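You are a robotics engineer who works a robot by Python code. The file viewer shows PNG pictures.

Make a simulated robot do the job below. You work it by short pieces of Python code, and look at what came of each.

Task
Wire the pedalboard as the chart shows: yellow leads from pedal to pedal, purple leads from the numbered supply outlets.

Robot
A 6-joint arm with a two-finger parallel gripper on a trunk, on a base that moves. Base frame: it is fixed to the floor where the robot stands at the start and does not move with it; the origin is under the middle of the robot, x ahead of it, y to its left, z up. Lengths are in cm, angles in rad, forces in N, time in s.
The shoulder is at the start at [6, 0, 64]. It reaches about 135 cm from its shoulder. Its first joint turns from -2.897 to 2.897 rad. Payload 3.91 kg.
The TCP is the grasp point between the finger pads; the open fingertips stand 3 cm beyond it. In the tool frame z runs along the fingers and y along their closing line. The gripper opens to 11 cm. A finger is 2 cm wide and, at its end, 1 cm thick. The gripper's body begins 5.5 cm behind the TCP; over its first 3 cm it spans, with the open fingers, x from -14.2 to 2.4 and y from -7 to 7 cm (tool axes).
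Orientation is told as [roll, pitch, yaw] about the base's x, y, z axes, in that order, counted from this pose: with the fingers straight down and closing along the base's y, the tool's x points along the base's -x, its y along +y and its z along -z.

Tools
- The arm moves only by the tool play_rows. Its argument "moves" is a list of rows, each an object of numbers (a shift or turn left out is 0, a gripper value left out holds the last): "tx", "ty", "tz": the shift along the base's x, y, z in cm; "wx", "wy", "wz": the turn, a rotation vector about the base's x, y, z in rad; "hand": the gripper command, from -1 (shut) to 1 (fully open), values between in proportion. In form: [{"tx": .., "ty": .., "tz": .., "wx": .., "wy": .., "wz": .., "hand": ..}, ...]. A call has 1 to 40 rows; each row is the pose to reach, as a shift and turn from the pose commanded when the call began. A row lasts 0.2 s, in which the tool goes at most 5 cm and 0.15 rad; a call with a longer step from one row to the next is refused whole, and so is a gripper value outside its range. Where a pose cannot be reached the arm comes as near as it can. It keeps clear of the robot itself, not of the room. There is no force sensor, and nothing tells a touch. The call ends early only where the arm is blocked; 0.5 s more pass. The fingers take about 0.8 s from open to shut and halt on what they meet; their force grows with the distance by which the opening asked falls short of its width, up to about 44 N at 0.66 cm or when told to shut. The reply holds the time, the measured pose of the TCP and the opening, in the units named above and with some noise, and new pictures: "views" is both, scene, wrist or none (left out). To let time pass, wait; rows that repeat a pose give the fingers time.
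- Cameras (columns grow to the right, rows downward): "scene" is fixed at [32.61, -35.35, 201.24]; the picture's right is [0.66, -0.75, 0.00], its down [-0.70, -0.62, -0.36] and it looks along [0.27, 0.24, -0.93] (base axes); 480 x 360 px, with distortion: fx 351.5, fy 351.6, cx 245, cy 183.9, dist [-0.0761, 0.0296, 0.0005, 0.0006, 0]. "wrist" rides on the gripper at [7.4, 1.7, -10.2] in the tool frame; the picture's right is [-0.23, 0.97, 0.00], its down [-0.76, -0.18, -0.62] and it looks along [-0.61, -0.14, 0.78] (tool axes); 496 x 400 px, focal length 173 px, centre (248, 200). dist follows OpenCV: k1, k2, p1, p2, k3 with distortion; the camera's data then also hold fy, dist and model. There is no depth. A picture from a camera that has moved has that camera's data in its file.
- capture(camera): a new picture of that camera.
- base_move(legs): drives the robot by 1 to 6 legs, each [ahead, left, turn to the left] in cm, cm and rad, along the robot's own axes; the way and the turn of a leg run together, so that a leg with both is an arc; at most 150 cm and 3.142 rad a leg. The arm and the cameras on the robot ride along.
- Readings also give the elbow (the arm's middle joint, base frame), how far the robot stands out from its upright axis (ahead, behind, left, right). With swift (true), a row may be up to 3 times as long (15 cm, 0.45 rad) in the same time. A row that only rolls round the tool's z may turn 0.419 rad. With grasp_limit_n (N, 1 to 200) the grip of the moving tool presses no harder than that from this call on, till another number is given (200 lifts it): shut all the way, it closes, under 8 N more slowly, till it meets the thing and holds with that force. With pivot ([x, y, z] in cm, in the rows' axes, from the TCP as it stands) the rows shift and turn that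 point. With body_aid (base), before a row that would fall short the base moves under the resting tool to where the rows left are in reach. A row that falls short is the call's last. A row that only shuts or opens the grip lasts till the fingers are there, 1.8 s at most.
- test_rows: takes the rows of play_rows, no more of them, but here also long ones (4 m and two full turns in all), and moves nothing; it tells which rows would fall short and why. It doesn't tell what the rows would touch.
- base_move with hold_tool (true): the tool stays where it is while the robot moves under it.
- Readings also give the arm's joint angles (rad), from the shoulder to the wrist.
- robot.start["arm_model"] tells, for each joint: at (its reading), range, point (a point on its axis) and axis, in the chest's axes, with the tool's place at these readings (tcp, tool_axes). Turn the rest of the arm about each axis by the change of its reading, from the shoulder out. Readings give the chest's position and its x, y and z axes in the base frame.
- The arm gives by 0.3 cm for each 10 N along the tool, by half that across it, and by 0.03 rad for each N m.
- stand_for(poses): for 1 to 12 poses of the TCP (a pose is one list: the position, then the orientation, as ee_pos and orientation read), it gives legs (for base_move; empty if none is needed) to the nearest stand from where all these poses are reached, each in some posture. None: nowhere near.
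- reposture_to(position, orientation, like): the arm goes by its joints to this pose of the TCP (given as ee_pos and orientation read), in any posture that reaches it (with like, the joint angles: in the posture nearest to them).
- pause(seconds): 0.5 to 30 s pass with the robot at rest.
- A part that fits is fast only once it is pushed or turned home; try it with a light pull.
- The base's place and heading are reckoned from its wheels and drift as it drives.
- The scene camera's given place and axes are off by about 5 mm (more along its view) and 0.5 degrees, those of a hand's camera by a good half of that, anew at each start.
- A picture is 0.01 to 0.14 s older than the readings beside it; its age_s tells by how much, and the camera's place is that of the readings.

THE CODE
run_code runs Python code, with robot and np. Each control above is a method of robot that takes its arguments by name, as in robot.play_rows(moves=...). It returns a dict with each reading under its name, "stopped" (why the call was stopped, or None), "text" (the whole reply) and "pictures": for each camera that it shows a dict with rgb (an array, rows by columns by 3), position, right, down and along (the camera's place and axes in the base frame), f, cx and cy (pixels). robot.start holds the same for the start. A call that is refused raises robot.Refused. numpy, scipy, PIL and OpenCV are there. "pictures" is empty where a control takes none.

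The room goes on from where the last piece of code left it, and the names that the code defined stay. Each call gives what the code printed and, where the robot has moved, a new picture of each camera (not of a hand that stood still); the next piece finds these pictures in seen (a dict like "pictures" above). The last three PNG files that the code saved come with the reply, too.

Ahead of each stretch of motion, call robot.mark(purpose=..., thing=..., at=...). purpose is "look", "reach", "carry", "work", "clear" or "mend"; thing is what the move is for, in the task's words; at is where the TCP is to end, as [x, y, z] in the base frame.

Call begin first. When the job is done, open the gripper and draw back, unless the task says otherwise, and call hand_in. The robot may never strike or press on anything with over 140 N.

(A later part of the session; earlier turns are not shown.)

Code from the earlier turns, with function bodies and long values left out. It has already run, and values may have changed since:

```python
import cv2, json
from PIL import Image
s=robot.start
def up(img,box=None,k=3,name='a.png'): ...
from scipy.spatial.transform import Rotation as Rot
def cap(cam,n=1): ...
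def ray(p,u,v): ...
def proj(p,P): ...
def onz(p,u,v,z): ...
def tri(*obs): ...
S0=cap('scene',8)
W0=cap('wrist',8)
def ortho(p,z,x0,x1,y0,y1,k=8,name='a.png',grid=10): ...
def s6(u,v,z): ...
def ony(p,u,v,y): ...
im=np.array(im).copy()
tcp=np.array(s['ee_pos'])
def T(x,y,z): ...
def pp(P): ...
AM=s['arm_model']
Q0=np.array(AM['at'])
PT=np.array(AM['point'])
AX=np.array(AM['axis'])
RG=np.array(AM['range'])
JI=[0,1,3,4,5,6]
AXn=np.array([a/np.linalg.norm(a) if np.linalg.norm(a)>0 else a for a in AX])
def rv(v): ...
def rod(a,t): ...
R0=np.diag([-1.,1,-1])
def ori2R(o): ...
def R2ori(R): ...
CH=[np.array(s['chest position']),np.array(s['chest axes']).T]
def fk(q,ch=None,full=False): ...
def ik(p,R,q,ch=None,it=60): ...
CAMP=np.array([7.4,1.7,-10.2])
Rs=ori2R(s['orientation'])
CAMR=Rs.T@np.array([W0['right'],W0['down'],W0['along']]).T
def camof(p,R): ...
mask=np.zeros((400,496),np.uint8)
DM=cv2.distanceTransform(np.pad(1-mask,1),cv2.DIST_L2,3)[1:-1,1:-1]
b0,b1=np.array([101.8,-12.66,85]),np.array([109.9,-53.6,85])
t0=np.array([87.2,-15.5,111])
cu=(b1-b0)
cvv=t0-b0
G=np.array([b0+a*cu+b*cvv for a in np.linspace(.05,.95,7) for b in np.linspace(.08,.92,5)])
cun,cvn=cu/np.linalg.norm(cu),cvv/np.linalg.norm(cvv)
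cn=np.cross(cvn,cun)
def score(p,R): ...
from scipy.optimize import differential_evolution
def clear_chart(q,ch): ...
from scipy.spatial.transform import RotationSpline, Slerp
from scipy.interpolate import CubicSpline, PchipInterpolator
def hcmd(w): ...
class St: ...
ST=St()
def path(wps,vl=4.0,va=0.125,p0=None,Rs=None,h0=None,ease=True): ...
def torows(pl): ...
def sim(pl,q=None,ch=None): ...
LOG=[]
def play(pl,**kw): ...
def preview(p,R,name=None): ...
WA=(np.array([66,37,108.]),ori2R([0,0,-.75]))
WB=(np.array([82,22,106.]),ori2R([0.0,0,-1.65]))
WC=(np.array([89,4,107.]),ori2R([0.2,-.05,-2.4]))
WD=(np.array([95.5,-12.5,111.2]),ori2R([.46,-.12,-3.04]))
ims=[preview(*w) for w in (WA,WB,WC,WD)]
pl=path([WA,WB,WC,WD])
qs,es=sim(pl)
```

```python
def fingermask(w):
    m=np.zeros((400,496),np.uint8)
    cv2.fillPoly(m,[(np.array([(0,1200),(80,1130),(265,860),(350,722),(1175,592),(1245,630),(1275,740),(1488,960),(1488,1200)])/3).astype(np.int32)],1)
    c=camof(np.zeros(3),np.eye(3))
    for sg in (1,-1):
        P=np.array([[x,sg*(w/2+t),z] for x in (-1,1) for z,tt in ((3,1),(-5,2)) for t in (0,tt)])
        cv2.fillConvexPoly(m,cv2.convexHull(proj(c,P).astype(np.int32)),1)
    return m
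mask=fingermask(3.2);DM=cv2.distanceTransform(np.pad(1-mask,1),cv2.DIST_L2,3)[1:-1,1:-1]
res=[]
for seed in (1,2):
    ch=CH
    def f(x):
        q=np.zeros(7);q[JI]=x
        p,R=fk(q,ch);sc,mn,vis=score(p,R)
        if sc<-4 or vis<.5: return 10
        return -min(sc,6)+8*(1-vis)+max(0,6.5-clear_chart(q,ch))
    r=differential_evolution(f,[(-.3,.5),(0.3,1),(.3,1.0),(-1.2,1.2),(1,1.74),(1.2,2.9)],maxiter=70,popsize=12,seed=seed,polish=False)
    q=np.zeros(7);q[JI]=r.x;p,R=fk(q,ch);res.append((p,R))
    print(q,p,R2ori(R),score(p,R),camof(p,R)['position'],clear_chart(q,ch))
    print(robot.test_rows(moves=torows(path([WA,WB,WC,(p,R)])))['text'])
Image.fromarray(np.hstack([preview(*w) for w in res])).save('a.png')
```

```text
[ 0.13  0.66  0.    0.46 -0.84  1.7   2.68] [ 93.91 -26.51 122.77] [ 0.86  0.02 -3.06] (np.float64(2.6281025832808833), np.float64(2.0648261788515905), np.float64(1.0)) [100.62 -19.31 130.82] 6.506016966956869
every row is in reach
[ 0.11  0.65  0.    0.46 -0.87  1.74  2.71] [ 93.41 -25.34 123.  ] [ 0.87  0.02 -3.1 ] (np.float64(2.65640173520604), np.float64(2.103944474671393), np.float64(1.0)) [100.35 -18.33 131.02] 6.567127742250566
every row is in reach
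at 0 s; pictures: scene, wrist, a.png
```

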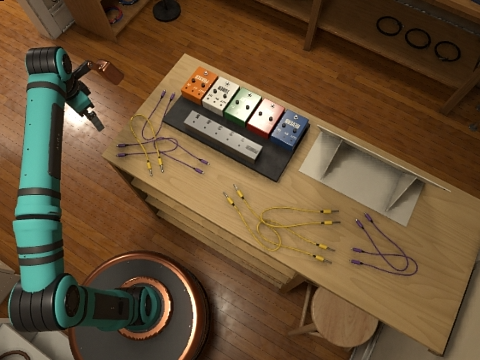

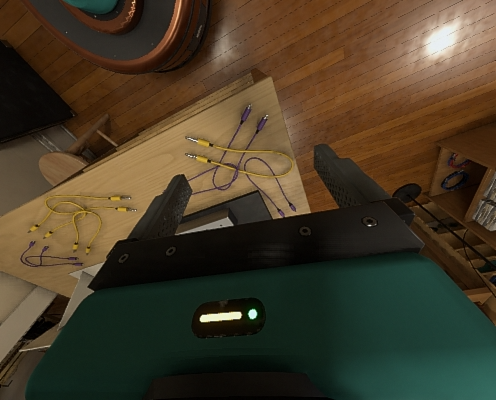

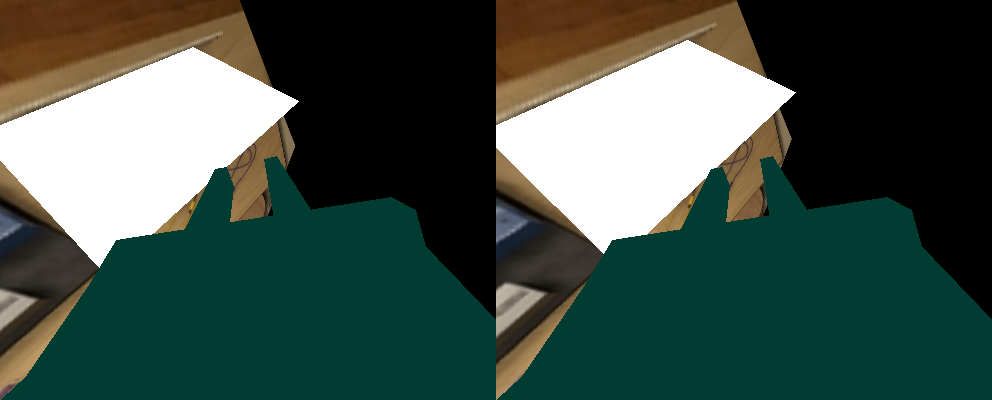

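```python
VIEWS=[]
def look(tag,n=6):
    w=cap('wrist',n); w['tag']=tag; w['read']={k:v for k,v in ST.last.items() if k!='pictures'}; w['cmd']=(ST.p.copy(),ST.R.copy()); VIEWS.append(w); return w
W0['tag']='start';W0['read']={k:v for k,v in s.items() if k!='pictures'};W0['cmd']=(ST.p.copy(),ST.R.copy());VIEWS.append(W0)
WA=(np.array([75,24,106.]),ori2R([0,0,-.35]),hcmd(3.2))
robot.mark(purpose='look',thing='the chart and the pedal labels',at=[94.5,-12,111.5])
r=play(path([WA]))
w=look('A');up(w['rgb'],(0,0,496,260),3,'a.png');SA=cap('scene',4);up(SA['rgb'],(80,20,320,200),5,'b.png')
```

```text
t 3.5 pos [74.98, 24.02, 106.15] err [-0.02  0.02  0.15] rot err(deg) [-0.01  0.13  0.17] grip 3.22 q [-0.34  0.23  0.    1.31 -0.    1.6   0.69] stopped None
at 4 s; pictures: scene, wrist, a.png, b.png
```

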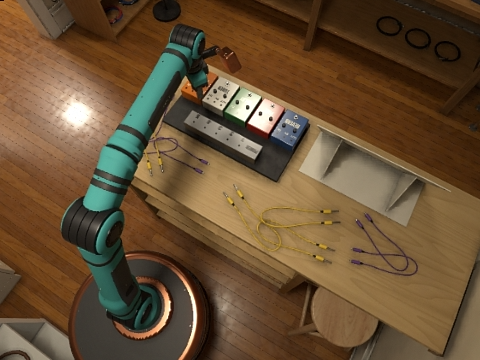

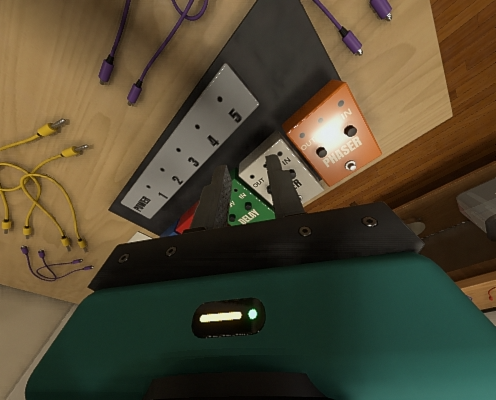

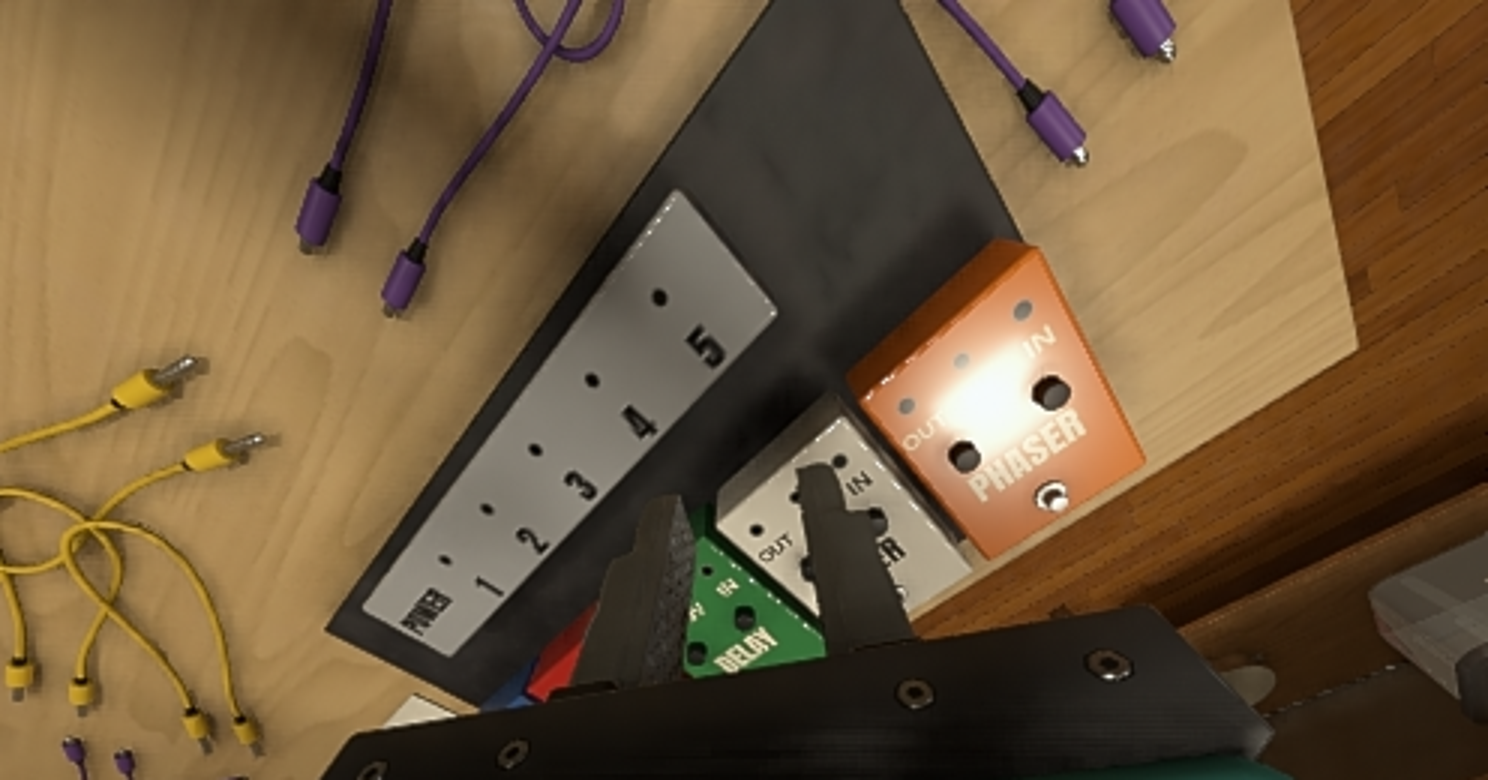

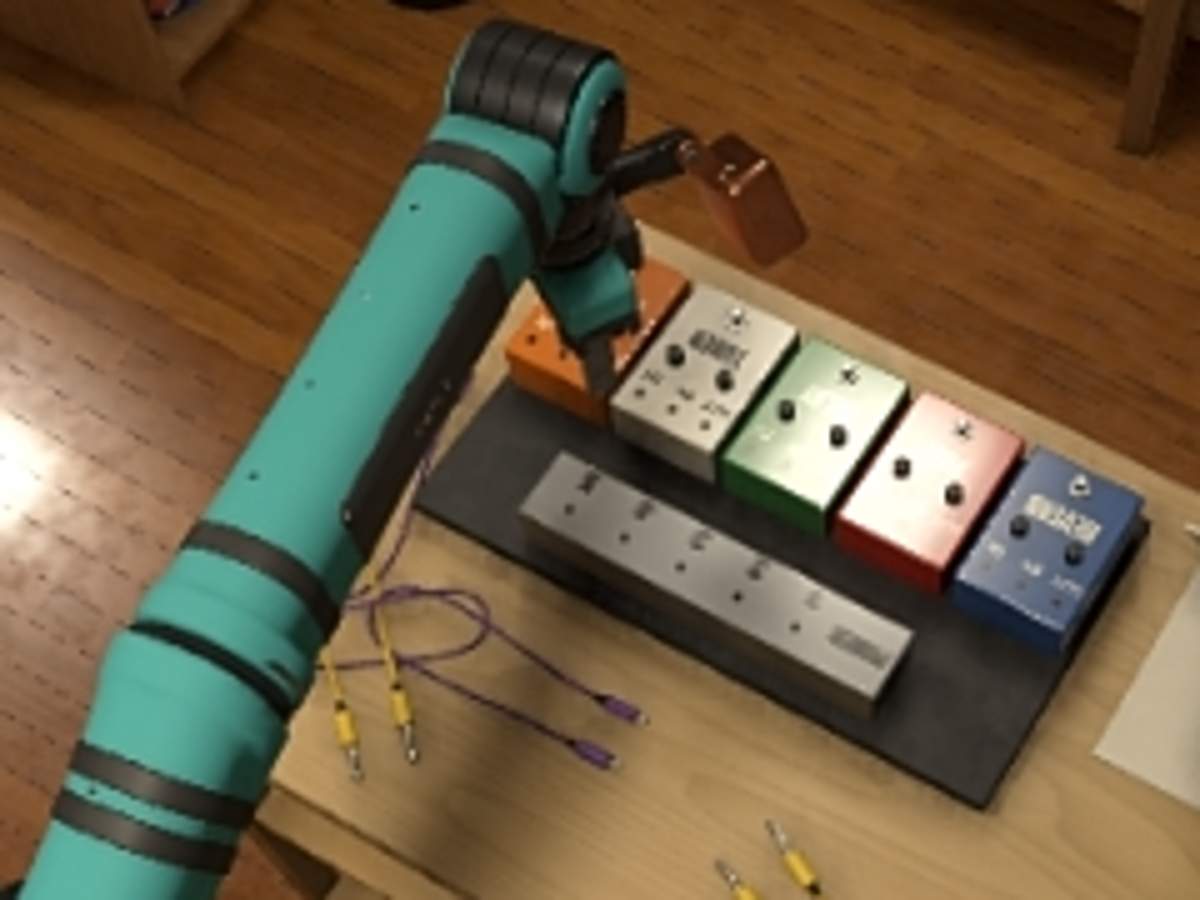

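```python
WC=(np.array([86,9,108.]),ori2R([0.08,-.05,-2.55]))
cands=[(np.array([95.,-11,111]),ori2R([.42,-.27,-2.95])),(np.array([95.5,-12,111.5]),ori2R([.45,-.25,-3.04])),(np.array([96,-9,109]),ori2R([.45,-.2,-2.7]))]
for c in cands:
    pl=path([WC,c]);qs,es=sim(pl);print(qs[-1],es.max(),min(clear_chart(q,CH) for q in qs),score(*c),camof(*c)['position'],robot.test_rows(moves=torows(pl))['text'][:80])
Image.fromarray(np.hstack([preview(*w) for w in cands])).save('c.png')
r=play(path([WC]))
w=look('C');up(w['rgb'],(0,0,496,280),3,'a.png');SC=cap('scene',4);up(SC['rgb'],(120,20,360,200),5,'b.png')
```

```text
[ 0.02  0.73  0.    0.48 -0.53  2.01  2.65] 1.397428483648597 5.187244778801585 (np.float64(3.487916244640541), np.float64(3.667469699381064), np.float64(0.8857142857142857)) [104.13  -6.57 118.67] would fall short: row 22, 23, 24, 25 (row 22: the arm would meet the robot's bod
[ 0.03  0.79  0.    0.35 -0.57  2.01  2.68] 3.8371025405223764 2.3266638290199353 (np.float64(3.688925370522923), np.float64(4.1508638401774105), np.float64(0.8285714285714286)) [104.78  -8.13 119.28] would fall short: row 21, 22, 23, 24, 25 (row 21: the arm would meet the robot's
[-0.01  0.6   0.    0.75 -0.5   1.75  2.56] 0.017830438463573375 7.1066773896846325 (np.float64(1.6395752230448113), np.float64(1.9175343342626547), np.float64(0.8857142857142857)) [103.1   -2.43 117.26] every row is in reach
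t 7.9 pos [85.85, 8.81, 107.98] err [-0.15 -0.19 -0.02] rot err(deg) [-0.11 -0.14  0.01] grip 3.22 q [-0.14  0.38  0.    1.06 -0.1   1.7   2.67] stopped None
at 8 s; pictures: scene, wrist, c.png, a.png, b.png
```

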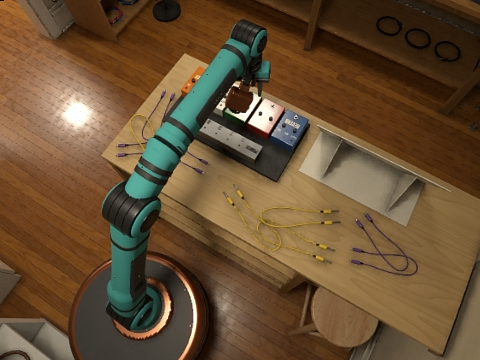

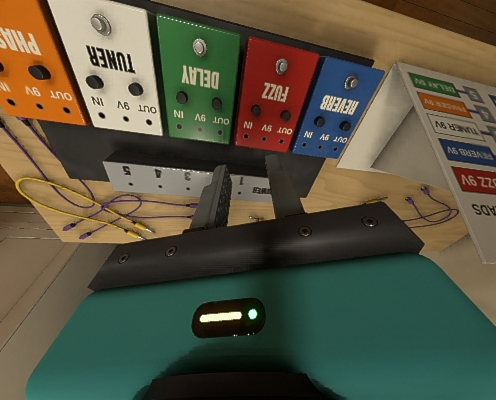

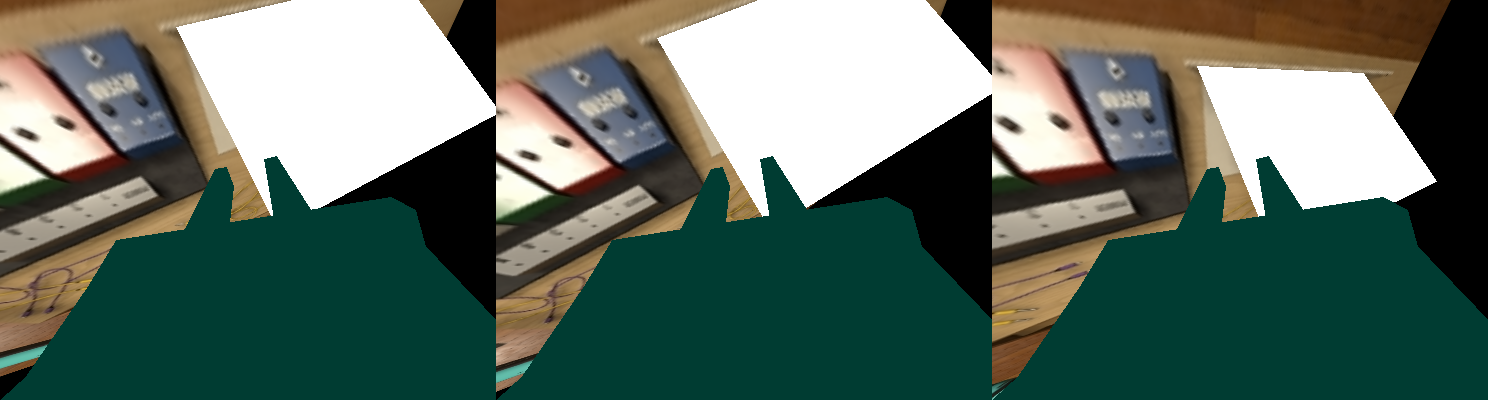

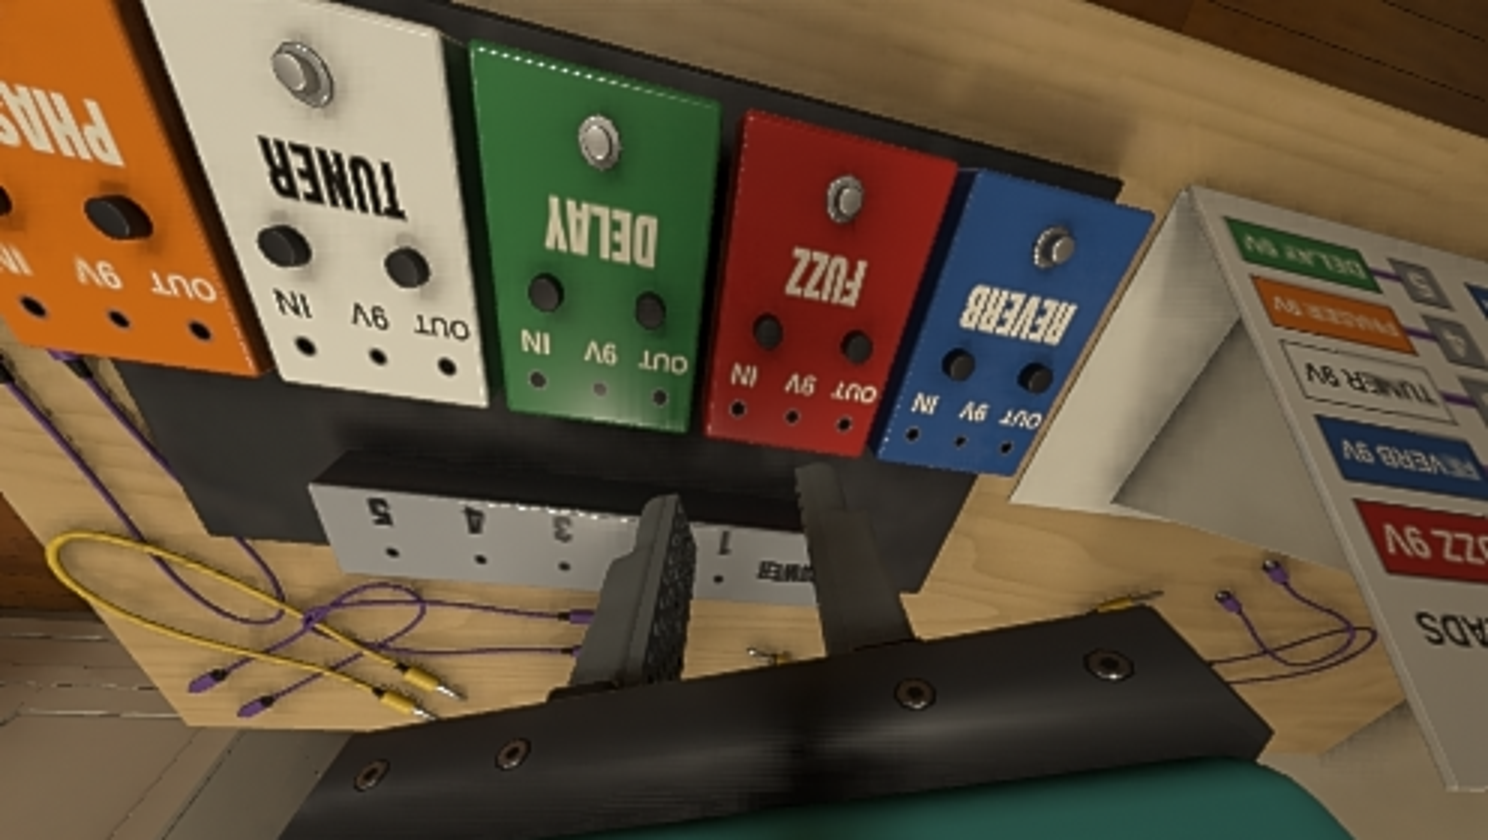

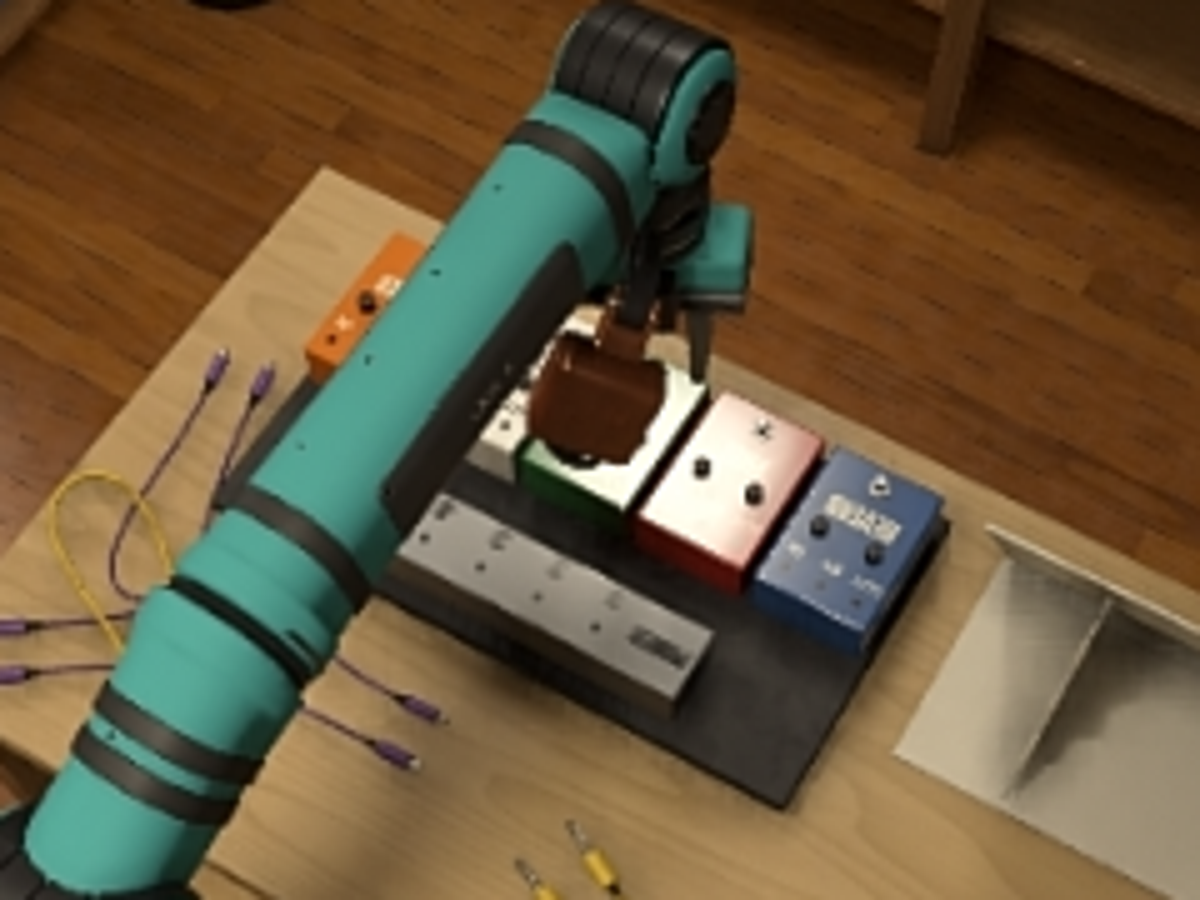

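```python
c=(np.array([96.3,-11,110.5]),ori2R([.48,-.13,-2.85]))
pl=path([c]);qs,es=sim(pl);print(qs[-1],es.max(),min(clear_chart(q,CH) for q in qs),score(*c),camof(*c)['position'])
tr=robot.test_rows(moves=torows(pl))['text'];print(tr)
if 'every row' in tr and min(clear_chart(q,CH) for q in qs)>4.5:
    r=play(pl)
    w=look('D',10);up(w['rgb'][::-1,::-1],(0,140,360,400),4,'a.png')
    a,b=np.meshgrid(np.linspace(1.08,-.08,1300),np.linspace(1.1,-.1,950))
    P=b0+a.reshape(-1,1)*cu+b.reshape(-1,1)*cvv;uv=proj(w,P).astype(np.float32).reshape(950,1300,2)
    Image.fromarray(cv2.remap(w['rgb'],uv[...,0],uv[...,1],cv2.INTER_CUBIC).clip(0,255).astype(np.uint8)).save('b.png')
```

```text
[ 0.01  0.62  0.    0.68 -0.51  1.78  2.68] 0.0009210704701136099 6.687858754215185 (np.float64(2.472828590308423), np.float64(2.2771820063360075), np.float64(0.9428571428571428)) [103.63  -5.46 119.29]
every row is in reach
t 10.5 pos [96.1, -11.03, 110.54] err [-0.2  -0.03  0.04] rot err(deg) [0.02 0.13 0.11] grip 3.22 q [ 0.01  0.6   0.    0.7  -0.51  1.77  2.68] stopped None
at 11 s; pictures: scene, wrist, a.png, b.png
```

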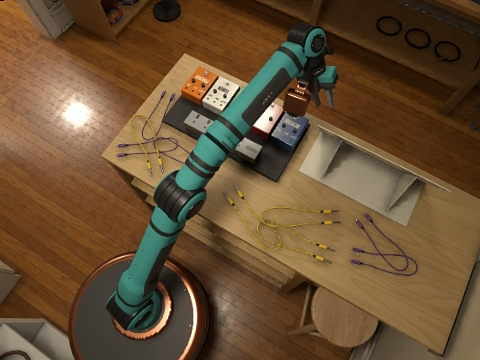

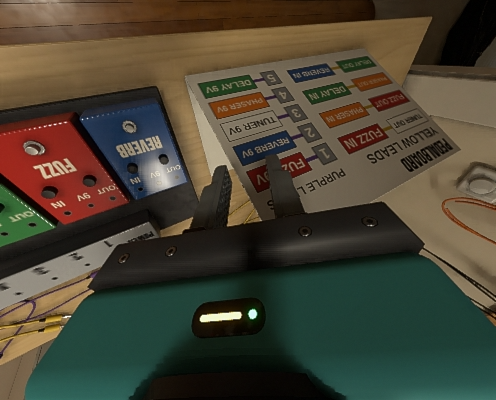

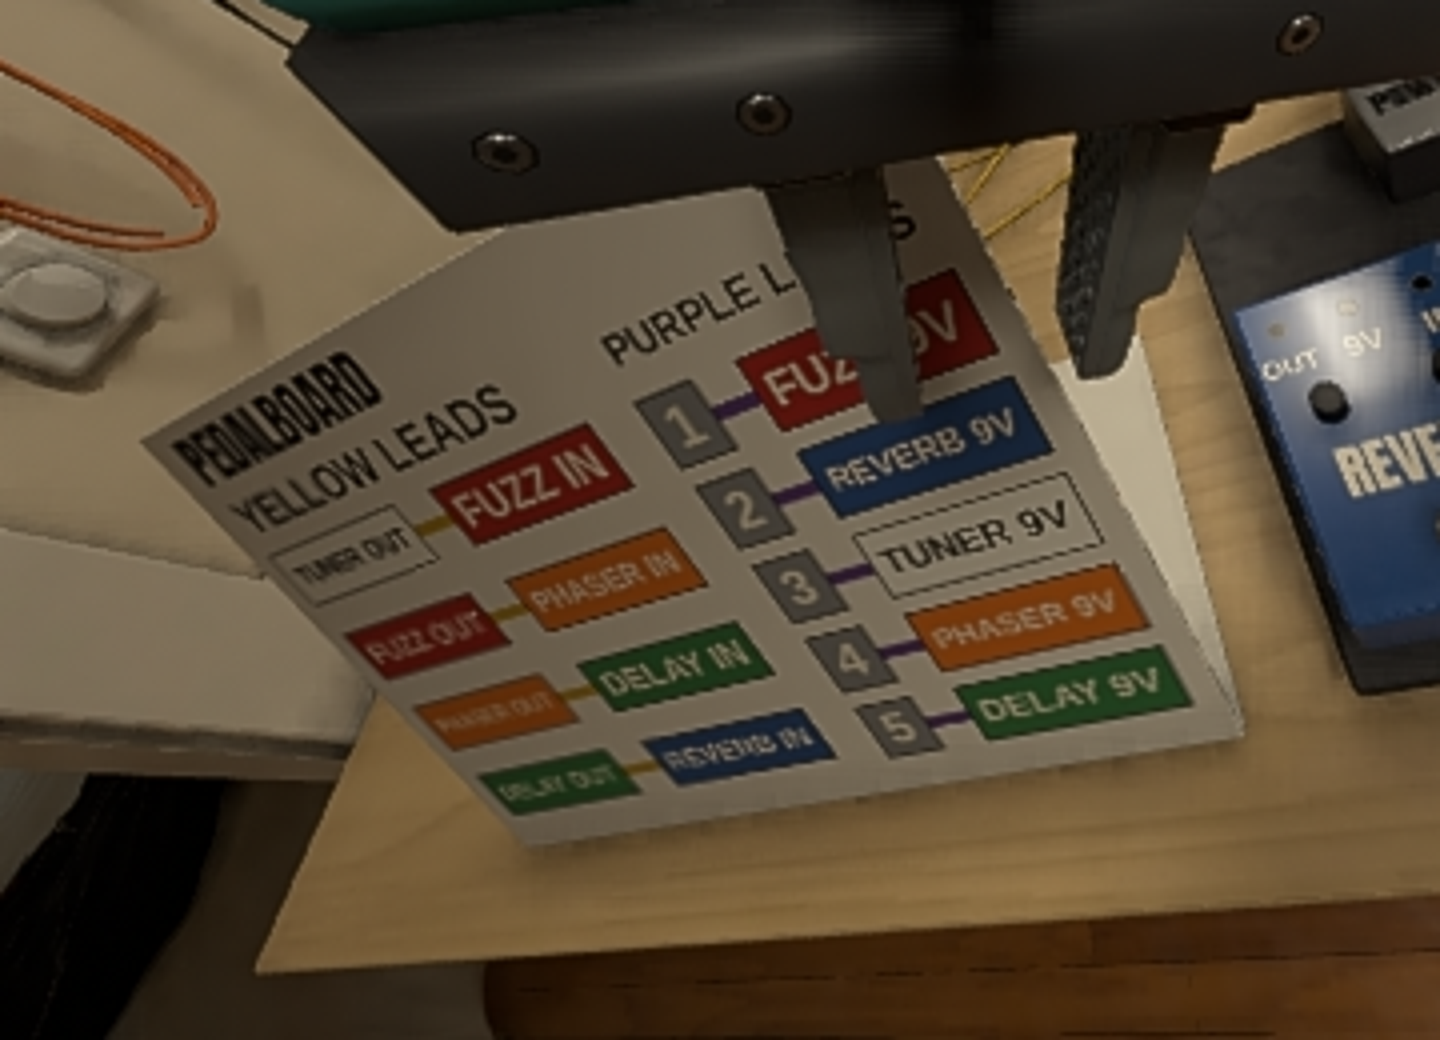

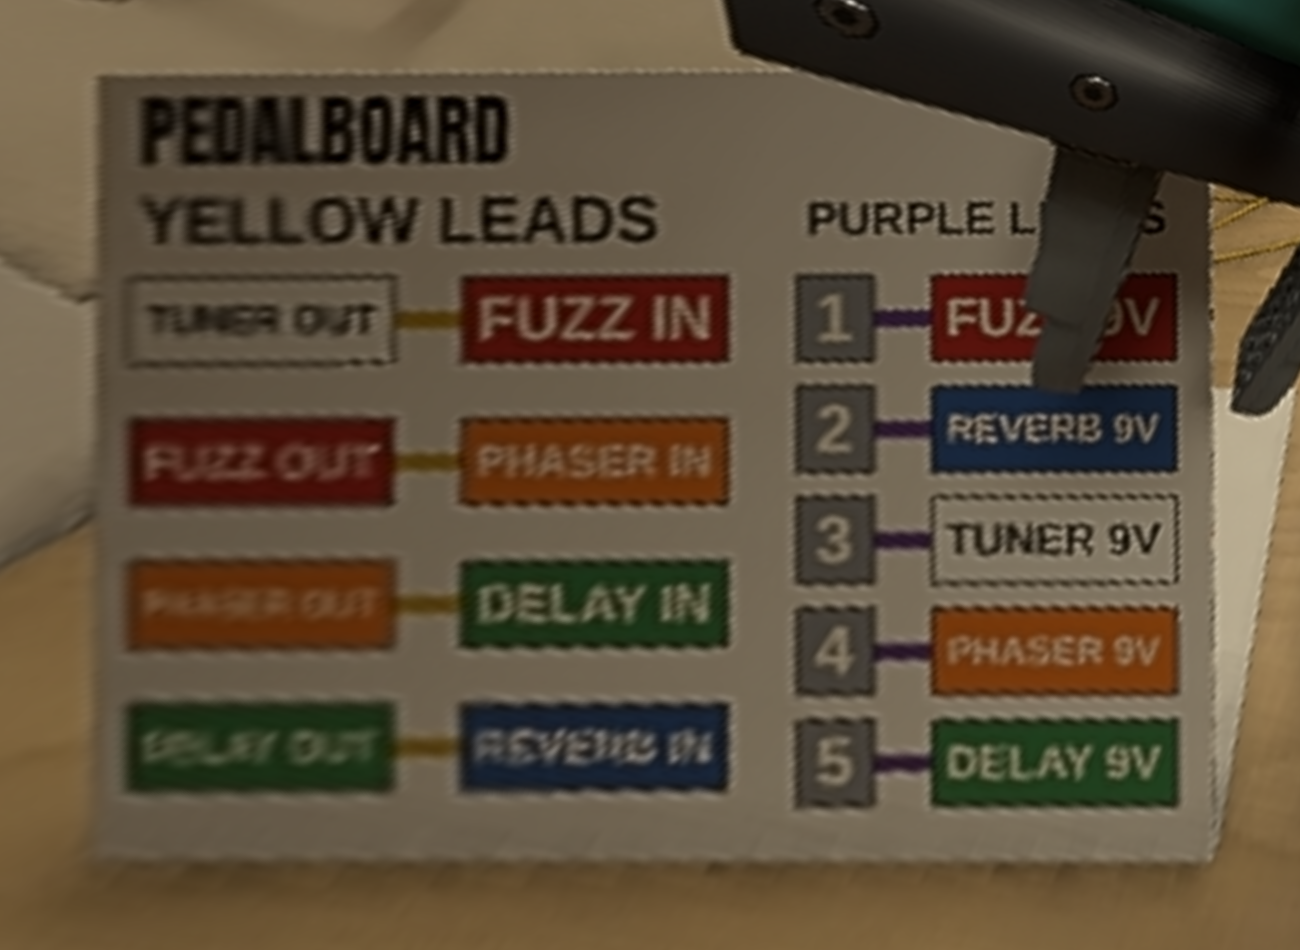

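```python
for l in LOG: print({k:l[2][k] for k in ('ee_pos','orientation','robot x, y, heading','chest position','joint angles')}, fk(np.array(l[2]['joint angles']))[0])
V={v['tag']:v for v in VIEWS}
for v in VIEWS:
    R=ori2R(v['read']['orientation']);print(v['tag'],R.T@(v['position']-np.array(v['read']['ee_pos'])),np.degrees(Rot.from_matrix((R.T@np.array([v['right'],v['down'],v['along']]).T)@CAMR.T).as_rotvec()))
def zoom(img,box,k,name=None,pts=(),step=10,gain=1):
    x0,y0,x1,y1=box
    im=cv2.resize(np.asarray(img,np.float32)[y0:y1,x0:x1]*gain,None,fx=k,fy=k,interpolation=cv2.INTER_CUBIC).clip(0,255).astype(np.uint8).copy()
    if step:
        for x in range(-(-x0//step)*step,x1,step):
            c=int((x-x0+.5)*k);cv2.line(im,(c,0),(c,6),(0,255,255),1);cv2.putText(im,str(x),(c-10,17),0,.36,(0,255,255),1)
        for y in range(-(-y0//step)*step,y1,step):
            c=int((y-y0+.5)*k);cv2.line(im,(0,c),(6,c),(0,255,255),1);cv2.putText(im,str(y),(7,c+4),0,.36,(0,255,255),1)
    for p in pts:
        col=p[2] if len(p)>2 else (0,255,0)
        if abs(p[0])<5e3 and abs(p[1])<5e3: cv2.circle(im,(int(round((p[0]-x0+.5)*k-.5)),int(round((p[1]-y0+.5)*k-.5))),1,col,-1)
    if name: Image.fromarray(im).save(name)
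    return im
zoom(V['D']['rgb'],(0,0,496,400),3,'a.png',step=20,gain=1.3);
zoom(V['A']['rgb'],(0,0,250,240),6,'b.png');zoom(V['A']['rgb'],(220,0,470,240),6,'c.png');
```

```text
{'ee_pos': [74.98, 24.02, 106.15], 'orientation': [-0.001, 0.002, -0.347], 'robot x, y, heading': [-0.09, 0.27, -0.002], 'chest position': [6.24, 0.1, 63.82], 'joint angles': [-0.335, 0.23, 0.0, 1.309, -0.002, 1.6, 0.686]} [ 74.62  23.76 106.48]
{'ee_pos': [85.85, 8.81, 107.98], 'orientation': [0.083, -0.049, -2.55], 'robot x, y, heading': [-0.09, 0.27, -0.002], 'chest position': [6.29, 0.06, 63.82], 'joint angles': [-0.136, 0.379, 0.0, 1.065, -0.098, 1.702, 2.67]} [ 85.38   8.77 108.42]
{'ee_pos': [96.1, -11.03, 110.54], 'orientation': [0.479, -0.132, -2.848], 'robot x, y, heading': [-0.09, 0.27, -0.002], 'chest position': [6.34, -0.01, 63.89], 'joint angles': [0.014, 0.602, 0.0, 0.7, -0.506, 1.772, 2.681]} [ 95.51 -11.07 111.16]
start [  7.55   1.85 -10.29] [-0. -0.  0.]
A [  7.49   1.81 -10.25] [0.09 0.01 0.25]
C [  7.42   1.56 -10.36] [ 0.11 -0.02 -0.03]
D [  7.43   1.64 -10.32] [ 0.07  0.08 -0.08]
at 11 s; pictures: a.png, b.png, c.png
```

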